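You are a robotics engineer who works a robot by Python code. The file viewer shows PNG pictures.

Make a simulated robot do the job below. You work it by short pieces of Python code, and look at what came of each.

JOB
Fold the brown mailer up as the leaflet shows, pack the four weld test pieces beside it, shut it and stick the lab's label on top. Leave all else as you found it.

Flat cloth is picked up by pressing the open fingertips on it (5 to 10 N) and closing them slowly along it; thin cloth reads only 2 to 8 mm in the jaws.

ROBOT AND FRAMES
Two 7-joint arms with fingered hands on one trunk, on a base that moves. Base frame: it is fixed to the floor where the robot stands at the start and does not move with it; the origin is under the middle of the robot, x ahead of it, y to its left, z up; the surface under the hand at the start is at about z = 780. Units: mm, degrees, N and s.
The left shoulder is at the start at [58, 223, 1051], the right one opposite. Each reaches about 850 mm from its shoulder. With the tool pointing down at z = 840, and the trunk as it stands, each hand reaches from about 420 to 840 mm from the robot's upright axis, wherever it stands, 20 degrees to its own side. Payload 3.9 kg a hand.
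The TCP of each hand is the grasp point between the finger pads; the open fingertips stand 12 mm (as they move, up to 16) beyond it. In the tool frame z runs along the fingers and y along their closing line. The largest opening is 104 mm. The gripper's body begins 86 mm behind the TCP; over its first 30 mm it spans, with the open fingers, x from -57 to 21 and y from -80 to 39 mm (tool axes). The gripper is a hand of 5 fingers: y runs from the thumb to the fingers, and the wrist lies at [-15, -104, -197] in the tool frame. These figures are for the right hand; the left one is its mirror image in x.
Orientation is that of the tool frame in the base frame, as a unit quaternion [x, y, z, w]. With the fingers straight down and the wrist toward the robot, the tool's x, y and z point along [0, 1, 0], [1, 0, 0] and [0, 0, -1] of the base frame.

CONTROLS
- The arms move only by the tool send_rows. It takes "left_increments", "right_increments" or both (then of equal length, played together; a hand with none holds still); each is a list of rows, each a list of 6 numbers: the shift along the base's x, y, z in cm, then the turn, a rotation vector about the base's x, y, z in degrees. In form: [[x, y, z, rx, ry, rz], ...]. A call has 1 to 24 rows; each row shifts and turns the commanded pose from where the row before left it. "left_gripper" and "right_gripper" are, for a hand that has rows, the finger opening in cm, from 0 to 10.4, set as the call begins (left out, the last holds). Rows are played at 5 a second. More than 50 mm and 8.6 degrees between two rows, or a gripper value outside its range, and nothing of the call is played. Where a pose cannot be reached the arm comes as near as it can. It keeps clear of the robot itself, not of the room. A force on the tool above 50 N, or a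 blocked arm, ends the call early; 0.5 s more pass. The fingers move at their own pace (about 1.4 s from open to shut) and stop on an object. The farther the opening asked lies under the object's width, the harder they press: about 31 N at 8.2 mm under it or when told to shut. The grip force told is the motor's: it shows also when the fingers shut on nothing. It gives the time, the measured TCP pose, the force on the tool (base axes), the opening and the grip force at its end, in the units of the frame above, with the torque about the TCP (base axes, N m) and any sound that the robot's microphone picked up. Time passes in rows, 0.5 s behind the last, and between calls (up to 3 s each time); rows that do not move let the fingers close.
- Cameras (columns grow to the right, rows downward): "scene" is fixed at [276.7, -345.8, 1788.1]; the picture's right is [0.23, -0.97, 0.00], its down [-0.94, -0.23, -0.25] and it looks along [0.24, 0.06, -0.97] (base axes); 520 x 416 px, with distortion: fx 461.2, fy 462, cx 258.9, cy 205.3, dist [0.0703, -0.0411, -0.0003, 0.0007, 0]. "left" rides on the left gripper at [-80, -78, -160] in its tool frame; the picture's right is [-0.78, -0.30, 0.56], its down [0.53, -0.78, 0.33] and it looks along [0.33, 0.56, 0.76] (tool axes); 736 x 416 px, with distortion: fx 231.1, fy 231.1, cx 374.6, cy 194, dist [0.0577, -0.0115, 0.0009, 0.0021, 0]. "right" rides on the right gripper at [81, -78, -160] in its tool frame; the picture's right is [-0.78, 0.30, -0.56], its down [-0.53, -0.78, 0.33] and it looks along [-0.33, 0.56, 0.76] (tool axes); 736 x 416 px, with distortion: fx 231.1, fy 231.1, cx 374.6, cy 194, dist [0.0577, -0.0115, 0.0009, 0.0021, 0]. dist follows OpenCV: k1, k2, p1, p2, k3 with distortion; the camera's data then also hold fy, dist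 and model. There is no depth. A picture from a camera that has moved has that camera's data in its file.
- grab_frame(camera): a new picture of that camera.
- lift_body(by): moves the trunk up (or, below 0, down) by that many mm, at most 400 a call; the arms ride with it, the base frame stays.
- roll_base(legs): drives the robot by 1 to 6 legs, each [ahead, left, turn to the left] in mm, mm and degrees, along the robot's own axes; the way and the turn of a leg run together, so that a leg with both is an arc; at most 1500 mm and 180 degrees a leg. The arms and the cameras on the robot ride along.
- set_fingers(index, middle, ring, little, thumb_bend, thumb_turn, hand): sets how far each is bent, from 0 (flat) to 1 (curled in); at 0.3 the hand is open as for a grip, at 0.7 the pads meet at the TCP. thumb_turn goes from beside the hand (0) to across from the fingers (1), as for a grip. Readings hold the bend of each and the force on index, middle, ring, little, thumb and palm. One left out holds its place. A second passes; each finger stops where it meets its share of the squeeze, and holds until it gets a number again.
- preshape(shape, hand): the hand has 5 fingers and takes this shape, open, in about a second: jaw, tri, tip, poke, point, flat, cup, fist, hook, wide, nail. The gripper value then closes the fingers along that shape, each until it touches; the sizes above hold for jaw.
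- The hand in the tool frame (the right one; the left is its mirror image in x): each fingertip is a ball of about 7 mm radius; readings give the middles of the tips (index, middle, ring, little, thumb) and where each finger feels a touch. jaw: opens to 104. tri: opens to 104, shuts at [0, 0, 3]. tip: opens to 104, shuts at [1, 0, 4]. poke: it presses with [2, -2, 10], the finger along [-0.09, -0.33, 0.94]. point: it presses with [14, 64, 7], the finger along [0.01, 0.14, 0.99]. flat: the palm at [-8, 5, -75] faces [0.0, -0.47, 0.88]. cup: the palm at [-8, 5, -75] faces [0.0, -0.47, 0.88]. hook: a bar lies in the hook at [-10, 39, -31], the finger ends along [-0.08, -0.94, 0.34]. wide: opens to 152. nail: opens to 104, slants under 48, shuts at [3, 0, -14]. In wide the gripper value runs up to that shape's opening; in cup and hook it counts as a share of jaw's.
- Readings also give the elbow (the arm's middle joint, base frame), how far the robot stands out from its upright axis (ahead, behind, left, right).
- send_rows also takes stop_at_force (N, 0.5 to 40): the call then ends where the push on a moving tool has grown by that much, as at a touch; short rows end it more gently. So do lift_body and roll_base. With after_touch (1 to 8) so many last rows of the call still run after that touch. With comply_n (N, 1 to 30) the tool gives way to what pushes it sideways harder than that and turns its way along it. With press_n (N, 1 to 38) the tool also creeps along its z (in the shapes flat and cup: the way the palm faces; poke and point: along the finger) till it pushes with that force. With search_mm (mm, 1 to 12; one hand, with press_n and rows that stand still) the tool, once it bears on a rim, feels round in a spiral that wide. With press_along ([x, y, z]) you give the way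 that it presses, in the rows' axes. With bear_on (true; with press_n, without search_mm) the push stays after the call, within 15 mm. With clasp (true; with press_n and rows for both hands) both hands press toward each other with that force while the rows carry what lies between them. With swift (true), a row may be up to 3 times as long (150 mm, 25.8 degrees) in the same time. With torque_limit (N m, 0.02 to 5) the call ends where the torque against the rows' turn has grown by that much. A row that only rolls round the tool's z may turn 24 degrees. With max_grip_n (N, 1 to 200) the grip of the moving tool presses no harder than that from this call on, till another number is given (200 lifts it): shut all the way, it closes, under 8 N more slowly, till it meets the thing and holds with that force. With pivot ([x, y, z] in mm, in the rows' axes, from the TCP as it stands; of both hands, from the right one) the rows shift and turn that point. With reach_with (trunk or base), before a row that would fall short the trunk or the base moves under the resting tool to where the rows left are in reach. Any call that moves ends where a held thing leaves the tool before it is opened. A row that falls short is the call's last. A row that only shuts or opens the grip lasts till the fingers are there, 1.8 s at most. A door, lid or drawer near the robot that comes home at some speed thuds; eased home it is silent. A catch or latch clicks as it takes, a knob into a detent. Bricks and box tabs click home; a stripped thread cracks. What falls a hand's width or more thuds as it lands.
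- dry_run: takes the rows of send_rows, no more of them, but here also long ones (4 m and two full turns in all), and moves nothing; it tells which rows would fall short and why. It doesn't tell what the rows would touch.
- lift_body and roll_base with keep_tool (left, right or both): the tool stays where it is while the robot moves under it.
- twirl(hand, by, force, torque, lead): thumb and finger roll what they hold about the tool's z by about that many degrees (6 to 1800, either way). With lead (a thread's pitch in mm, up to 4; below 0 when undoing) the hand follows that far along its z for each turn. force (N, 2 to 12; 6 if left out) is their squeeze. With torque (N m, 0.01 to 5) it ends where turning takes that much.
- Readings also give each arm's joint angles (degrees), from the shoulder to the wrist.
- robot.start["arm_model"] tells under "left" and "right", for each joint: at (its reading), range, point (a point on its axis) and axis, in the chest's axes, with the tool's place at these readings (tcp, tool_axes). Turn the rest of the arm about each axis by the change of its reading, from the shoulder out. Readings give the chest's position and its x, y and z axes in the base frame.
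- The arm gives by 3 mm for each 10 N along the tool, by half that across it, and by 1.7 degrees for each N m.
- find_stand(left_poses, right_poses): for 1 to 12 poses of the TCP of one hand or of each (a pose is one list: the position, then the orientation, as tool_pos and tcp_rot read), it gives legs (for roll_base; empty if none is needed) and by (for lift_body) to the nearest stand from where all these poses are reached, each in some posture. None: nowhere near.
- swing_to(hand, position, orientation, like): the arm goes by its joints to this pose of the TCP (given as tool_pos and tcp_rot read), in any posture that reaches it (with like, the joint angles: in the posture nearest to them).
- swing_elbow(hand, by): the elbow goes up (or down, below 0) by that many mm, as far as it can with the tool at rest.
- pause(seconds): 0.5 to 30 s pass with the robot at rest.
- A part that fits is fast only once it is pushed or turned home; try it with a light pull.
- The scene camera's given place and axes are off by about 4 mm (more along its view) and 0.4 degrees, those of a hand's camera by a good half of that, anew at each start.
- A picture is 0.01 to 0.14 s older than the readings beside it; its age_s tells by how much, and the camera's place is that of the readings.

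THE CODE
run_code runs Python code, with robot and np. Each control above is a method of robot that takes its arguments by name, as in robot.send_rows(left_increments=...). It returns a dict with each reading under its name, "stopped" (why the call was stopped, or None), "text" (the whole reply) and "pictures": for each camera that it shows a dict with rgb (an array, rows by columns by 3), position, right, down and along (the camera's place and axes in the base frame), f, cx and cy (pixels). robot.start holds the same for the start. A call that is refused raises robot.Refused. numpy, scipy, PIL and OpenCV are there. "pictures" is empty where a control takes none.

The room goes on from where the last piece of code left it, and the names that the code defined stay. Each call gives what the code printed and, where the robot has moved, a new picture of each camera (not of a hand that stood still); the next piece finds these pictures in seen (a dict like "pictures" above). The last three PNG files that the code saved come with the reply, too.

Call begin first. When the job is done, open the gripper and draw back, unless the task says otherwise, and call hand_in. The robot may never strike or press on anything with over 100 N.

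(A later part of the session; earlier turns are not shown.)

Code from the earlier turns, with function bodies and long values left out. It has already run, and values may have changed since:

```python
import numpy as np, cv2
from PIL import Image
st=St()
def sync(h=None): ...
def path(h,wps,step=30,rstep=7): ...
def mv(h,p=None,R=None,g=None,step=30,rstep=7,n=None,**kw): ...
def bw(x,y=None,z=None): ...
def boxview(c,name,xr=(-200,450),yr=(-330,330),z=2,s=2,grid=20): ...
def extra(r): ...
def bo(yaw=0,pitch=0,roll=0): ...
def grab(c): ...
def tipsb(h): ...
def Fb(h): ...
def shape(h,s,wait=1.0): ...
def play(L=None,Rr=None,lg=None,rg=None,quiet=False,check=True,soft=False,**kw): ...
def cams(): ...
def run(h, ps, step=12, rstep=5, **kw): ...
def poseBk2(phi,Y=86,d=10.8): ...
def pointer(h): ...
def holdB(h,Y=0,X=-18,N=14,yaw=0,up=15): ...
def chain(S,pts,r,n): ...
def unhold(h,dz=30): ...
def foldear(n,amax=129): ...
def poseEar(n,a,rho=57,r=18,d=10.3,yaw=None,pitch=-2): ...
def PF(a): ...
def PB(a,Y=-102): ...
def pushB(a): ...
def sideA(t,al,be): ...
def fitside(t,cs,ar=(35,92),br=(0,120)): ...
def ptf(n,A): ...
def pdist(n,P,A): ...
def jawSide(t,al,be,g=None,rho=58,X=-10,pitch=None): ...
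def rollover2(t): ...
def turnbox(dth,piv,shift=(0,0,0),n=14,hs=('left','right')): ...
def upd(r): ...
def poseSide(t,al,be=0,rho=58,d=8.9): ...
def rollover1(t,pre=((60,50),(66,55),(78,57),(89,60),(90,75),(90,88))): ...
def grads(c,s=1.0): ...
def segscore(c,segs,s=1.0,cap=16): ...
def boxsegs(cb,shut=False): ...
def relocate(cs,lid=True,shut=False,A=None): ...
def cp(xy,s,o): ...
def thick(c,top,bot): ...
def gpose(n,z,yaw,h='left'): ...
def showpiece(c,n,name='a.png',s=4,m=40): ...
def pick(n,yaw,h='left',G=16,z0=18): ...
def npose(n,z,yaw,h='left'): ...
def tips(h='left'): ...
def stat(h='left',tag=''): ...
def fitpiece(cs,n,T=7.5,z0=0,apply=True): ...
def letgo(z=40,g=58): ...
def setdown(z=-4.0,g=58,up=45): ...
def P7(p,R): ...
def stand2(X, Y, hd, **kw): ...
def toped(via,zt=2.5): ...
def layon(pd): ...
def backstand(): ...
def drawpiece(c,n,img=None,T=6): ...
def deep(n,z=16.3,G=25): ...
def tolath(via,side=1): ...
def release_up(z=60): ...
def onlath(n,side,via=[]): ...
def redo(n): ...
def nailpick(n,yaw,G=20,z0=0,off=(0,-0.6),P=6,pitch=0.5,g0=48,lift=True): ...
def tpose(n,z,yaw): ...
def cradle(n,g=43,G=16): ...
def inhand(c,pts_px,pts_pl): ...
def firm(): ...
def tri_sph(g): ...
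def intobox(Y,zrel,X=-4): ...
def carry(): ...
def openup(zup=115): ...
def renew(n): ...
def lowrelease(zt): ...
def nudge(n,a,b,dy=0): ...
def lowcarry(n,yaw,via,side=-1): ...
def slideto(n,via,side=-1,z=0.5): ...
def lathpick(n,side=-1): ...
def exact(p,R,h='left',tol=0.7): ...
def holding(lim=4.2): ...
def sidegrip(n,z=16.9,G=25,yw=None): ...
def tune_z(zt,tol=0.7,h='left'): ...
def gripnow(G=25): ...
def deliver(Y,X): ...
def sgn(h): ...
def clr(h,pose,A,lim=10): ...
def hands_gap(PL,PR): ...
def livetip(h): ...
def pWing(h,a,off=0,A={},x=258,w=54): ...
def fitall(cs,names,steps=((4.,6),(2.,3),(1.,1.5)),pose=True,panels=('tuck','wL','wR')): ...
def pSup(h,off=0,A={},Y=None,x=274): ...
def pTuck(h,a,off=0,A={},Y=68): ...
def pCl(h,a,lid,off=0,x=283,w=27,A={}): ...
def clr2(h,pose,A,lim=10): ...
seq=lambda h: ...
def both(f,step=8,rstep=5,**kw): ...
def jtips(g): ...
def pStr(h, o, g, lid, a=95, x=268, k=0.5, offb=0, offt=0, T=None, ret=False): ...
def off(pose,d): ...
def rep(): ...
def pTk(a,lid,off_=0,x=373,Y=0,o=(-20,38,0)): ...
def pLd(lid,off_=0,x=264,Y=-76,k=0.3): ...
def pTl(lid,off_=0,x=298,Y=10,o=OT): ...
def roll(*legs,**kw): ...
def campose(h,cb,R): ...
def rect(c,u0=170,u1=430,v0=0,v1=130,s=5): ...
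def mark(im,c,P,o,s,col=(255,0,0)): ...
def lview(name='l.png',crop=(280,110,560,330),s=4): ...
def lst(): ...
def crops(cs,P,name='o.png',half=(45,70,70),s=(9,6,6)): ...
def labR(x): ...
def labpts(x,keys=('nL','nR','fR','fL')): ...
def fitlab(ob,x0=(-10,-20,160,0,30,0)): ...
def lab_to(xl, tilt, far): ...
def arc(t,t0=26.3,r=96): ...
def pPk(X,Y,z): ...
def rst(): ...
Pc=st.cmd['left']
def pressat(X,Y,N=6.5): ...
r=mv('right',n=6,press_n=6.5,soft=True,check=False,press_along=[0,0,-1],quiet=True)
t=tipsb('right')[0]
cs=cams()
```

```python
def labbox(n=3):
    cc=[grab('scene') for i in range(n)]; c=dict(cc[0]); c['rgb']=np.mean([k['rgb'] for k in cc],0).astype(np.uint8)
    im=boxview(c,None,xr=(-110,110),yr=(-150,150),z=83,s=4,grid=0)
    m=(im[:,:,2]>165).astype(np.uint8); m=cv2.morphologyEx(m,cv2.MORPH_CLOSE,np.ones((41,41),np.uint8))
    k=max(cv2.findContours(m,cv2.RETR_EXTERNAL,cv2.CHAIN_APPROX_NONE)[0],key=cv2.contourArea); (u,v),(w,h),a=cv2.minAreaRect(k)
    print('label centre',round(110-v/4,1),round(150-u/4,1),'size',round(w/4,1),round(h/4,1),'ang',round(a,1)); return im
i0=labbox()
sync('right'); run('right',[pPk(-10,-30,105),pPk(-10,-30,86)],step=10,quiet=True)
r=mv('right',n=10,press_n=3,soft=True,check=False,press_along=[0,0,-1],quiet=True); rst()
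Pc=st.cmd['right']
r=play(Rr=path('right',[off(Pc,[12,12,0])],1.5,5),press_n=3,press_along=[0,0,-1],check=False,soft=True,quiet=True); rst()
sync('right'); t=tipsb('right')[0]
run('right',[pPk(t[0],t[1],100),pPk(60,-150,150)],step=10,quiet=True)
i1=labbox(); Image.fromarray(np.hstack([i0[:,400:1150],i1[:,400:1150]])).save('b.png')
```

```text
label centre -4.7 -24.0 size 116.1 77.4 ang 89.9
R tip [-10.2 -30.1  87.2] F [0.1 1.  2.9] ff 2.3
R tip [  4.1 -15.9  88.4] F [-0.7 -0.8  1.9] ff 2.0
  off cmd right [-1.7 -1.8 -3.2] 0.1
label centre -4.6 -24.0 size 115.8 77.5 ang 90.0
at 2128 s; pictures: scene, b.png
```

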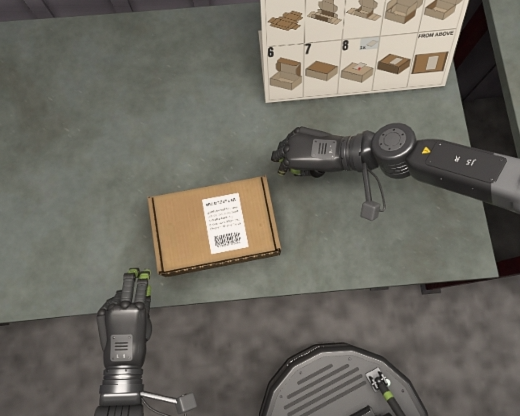

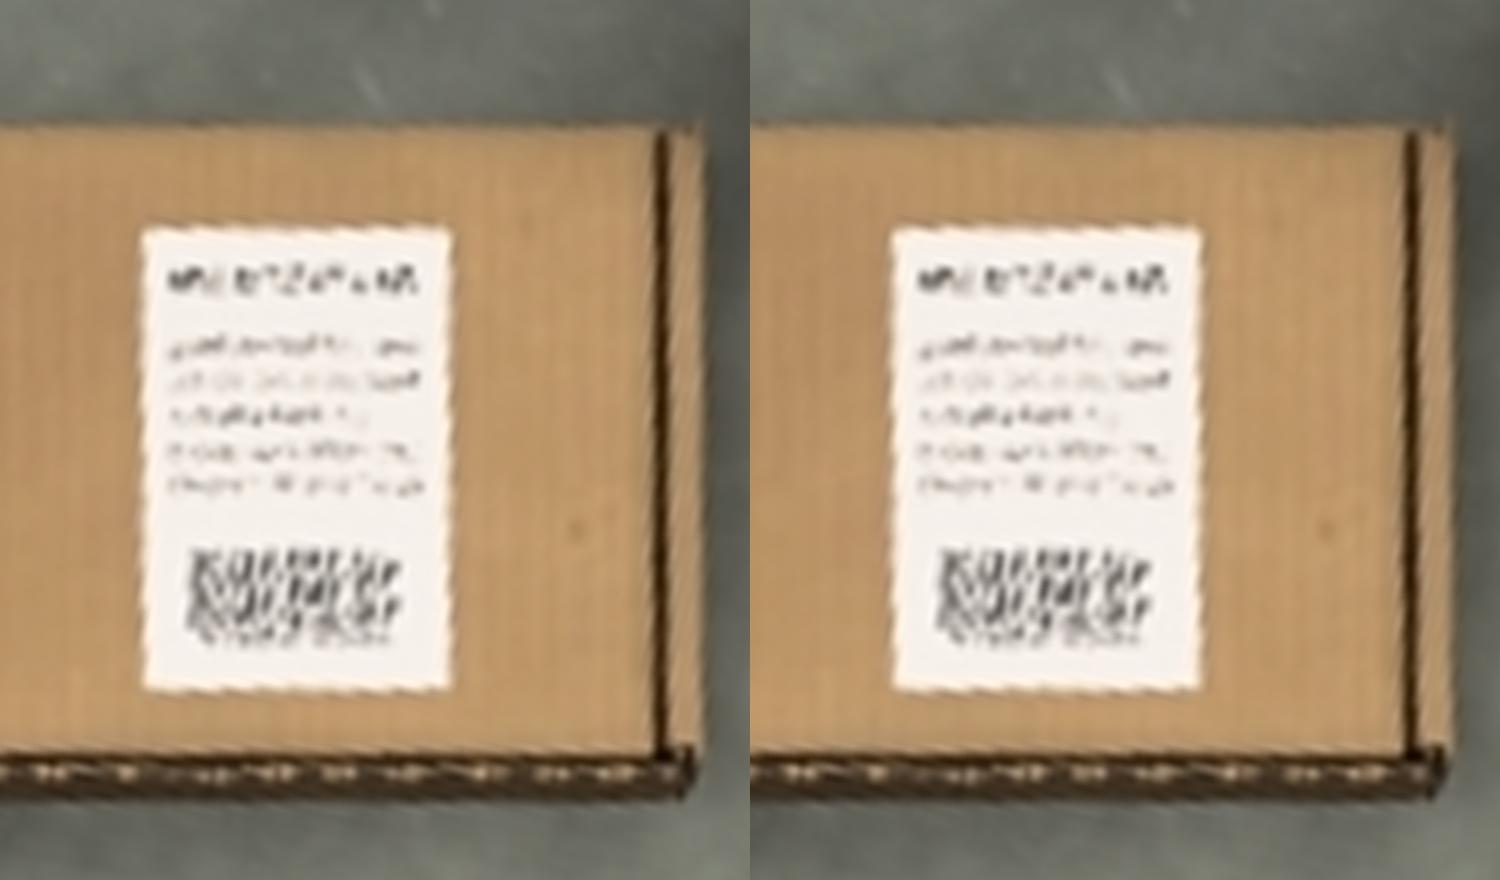

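```python
for Y in (1,-24,-49):
    sync('right'); run('right',[pPk(-52,Y,102),pPk(-52,Y,84)],step=10,quiet=True)
    r=mv('right',n=8,press_n=5,soft=True,check=False,press_along=[0,0,-1],quiet=True); rst()
    Pc=st.cmd['right']
    r=play(Rr=path('right',[off(Pc,[94,0,2.5])],4,5),press_n=5,press_along=[0,0,-1],check=False,soft=True,quiet=True); rst()
    sync('right'); t=tipsb('right')[0]; run('right',[pPk(t[0],t[1],102)],step=8,quiet=True)
sync()
run('right',[pPk(40,-150,160),(bw([-110,-330,220]),bo(35,35))],step=20,rstep=6,quiet=True)
run('left',[(bw([-130,170,225]),bo(5,45))],step=20,rstep=6,quiet=True)
shape('left','jaw',0.5); shape('right','jaw',0.5)
play(L=[st.cmd['left']]*6,Rr=[st.cmd['right']]*6,lg=100,rg=100,check=False)
upd(robot.pause(seconds=20))
i2=labbox()
cs=cams(); _=crops(cs,bw(0,0,60),half=(100,130,130),s=(4,3,3))
Image.fromarray(np.hstack([robot.start['pictures']['scene']['rgb'],cs[0]['rgb']])).resize((1560,624)).save('v0.png')
```

```text
off cmd right [2.6 1.3 3.7] 0.1
R tip [-50.8  -0.8  86.4] F [-1.3  0.5  3.7] ff 4.0
R tip [44.3 -0.3 88.7] F [-2.2  0.2  5. ] ff 5.5
  off cmd right [ 2.1 -0.3 -5.4] 0.4
R tip [-54.1 -25.3  85.4] F [-0.7 -0.6  5.8] ff 5.5
R tip [ 38.5 -29.4  88.2] F [-2.2 -0.4  4.6] ff 4.8
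  off cmd right [ 0.5 -1.2 -3.8] 0.5
R tip [-52.8 -48.2  87.2] F [-0.7 -0.5  6.1] ff 6.1
R tip [ 36.9 -56.4  90. ] F [-1.4  0.2  5. ] ff 5.6
  off cmd right [ 1.1 -0.1 -4. ] 0.3
left B [-128.9  170.4  223.3] Fb [ 0.4  0.1 -0.1] gap 96.6 ff [0.1, 0.0, 0.0, 0.0, 0.0, 0.0] J [15, 41, -5, 120, 25, -41, 21]
right B [-109.5 -330.3  220.3] Fb [-0.9  0.4  0.6] gap 97.8 ff [0.1, 0.1, 0.0, 0.0, 0.1, 0.0] J [94, 81, -108, 141, 2, -41, 86]
label centre -4.5 -24.0 size 116.1 77.4 ang 89.9
at 2194 s; pictures: scene, right, left, v1.png, v2.png, v0.png
```

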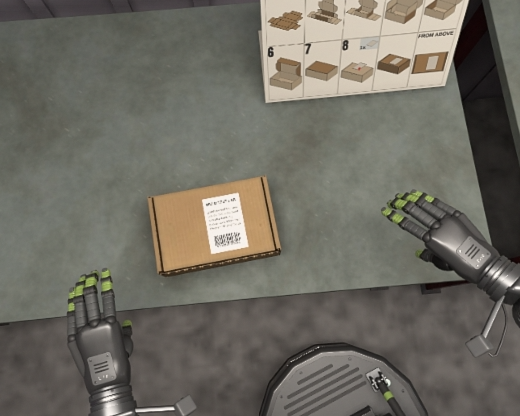

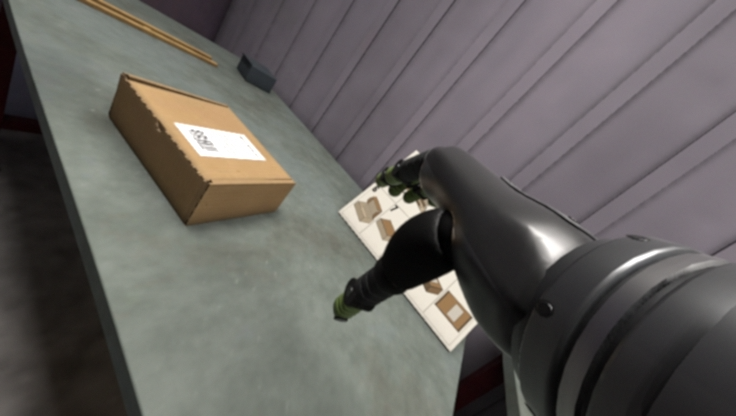

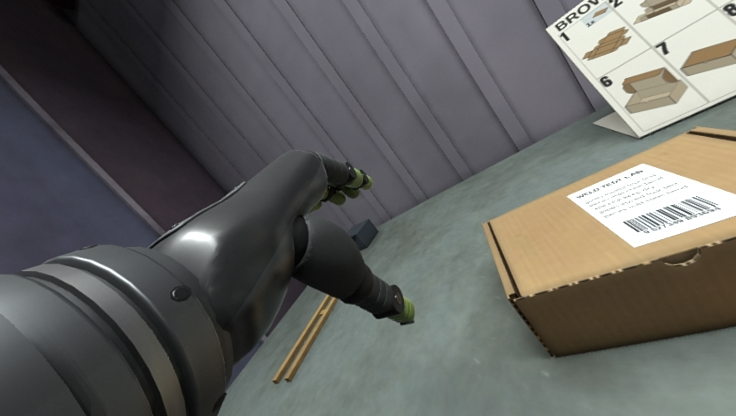

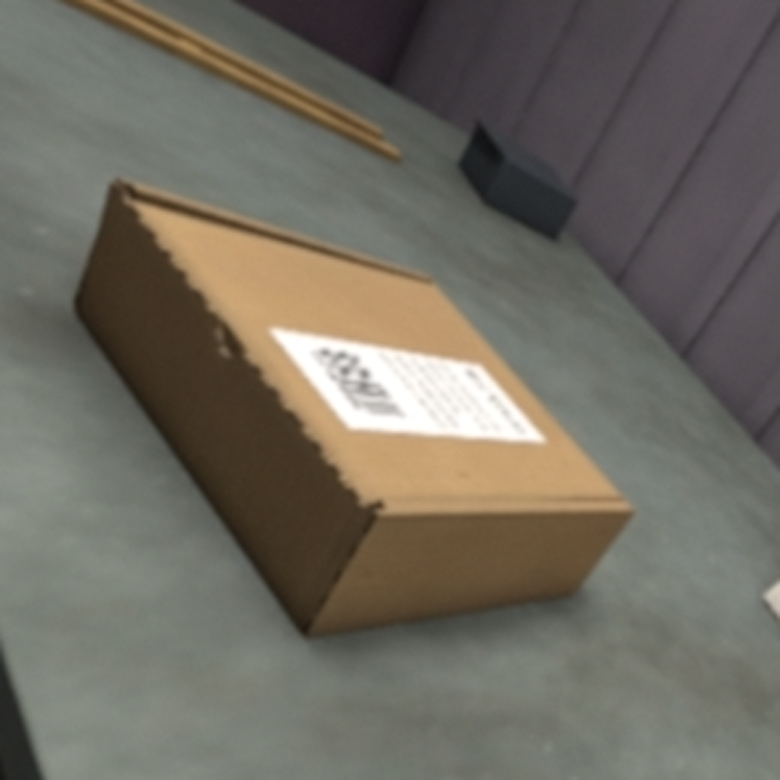

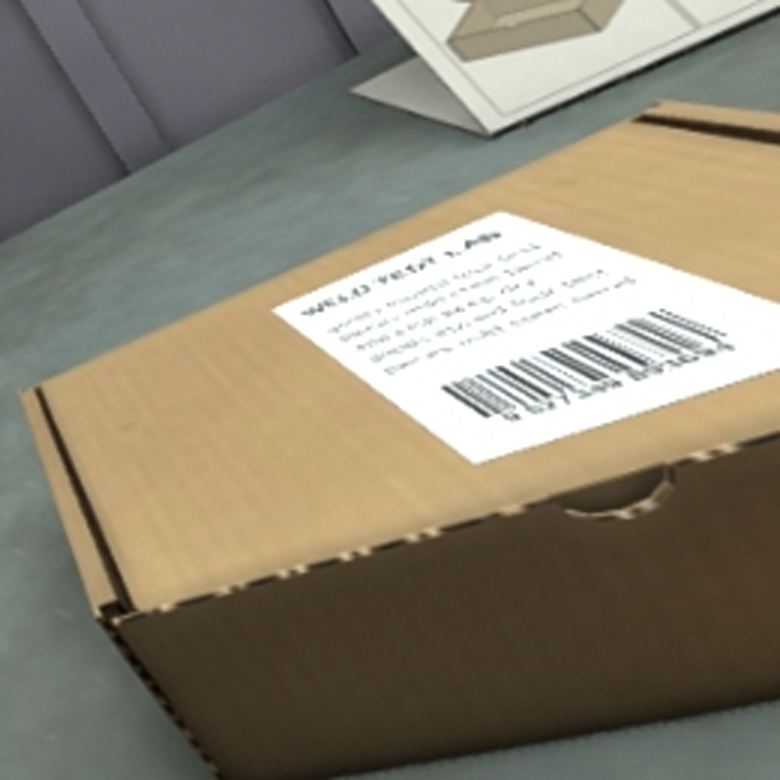

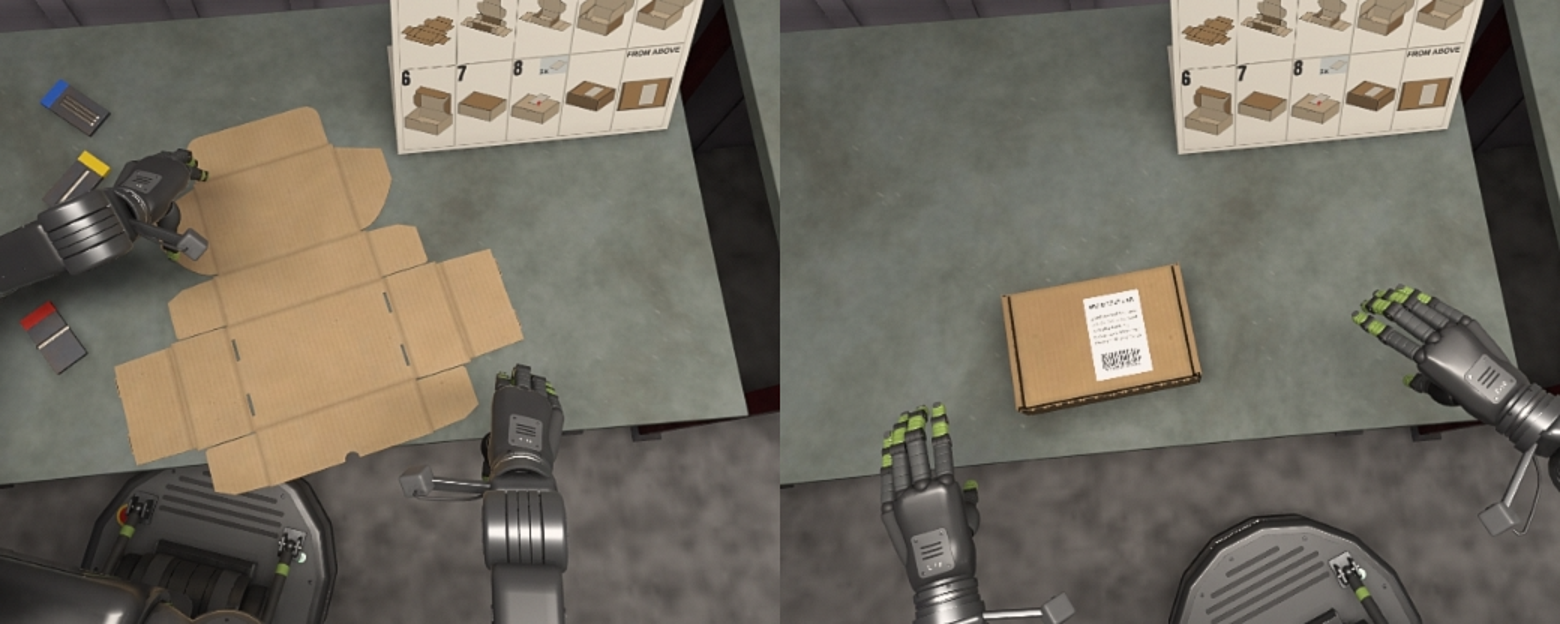

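Request:
hand_in()

```text
Handed in.
```

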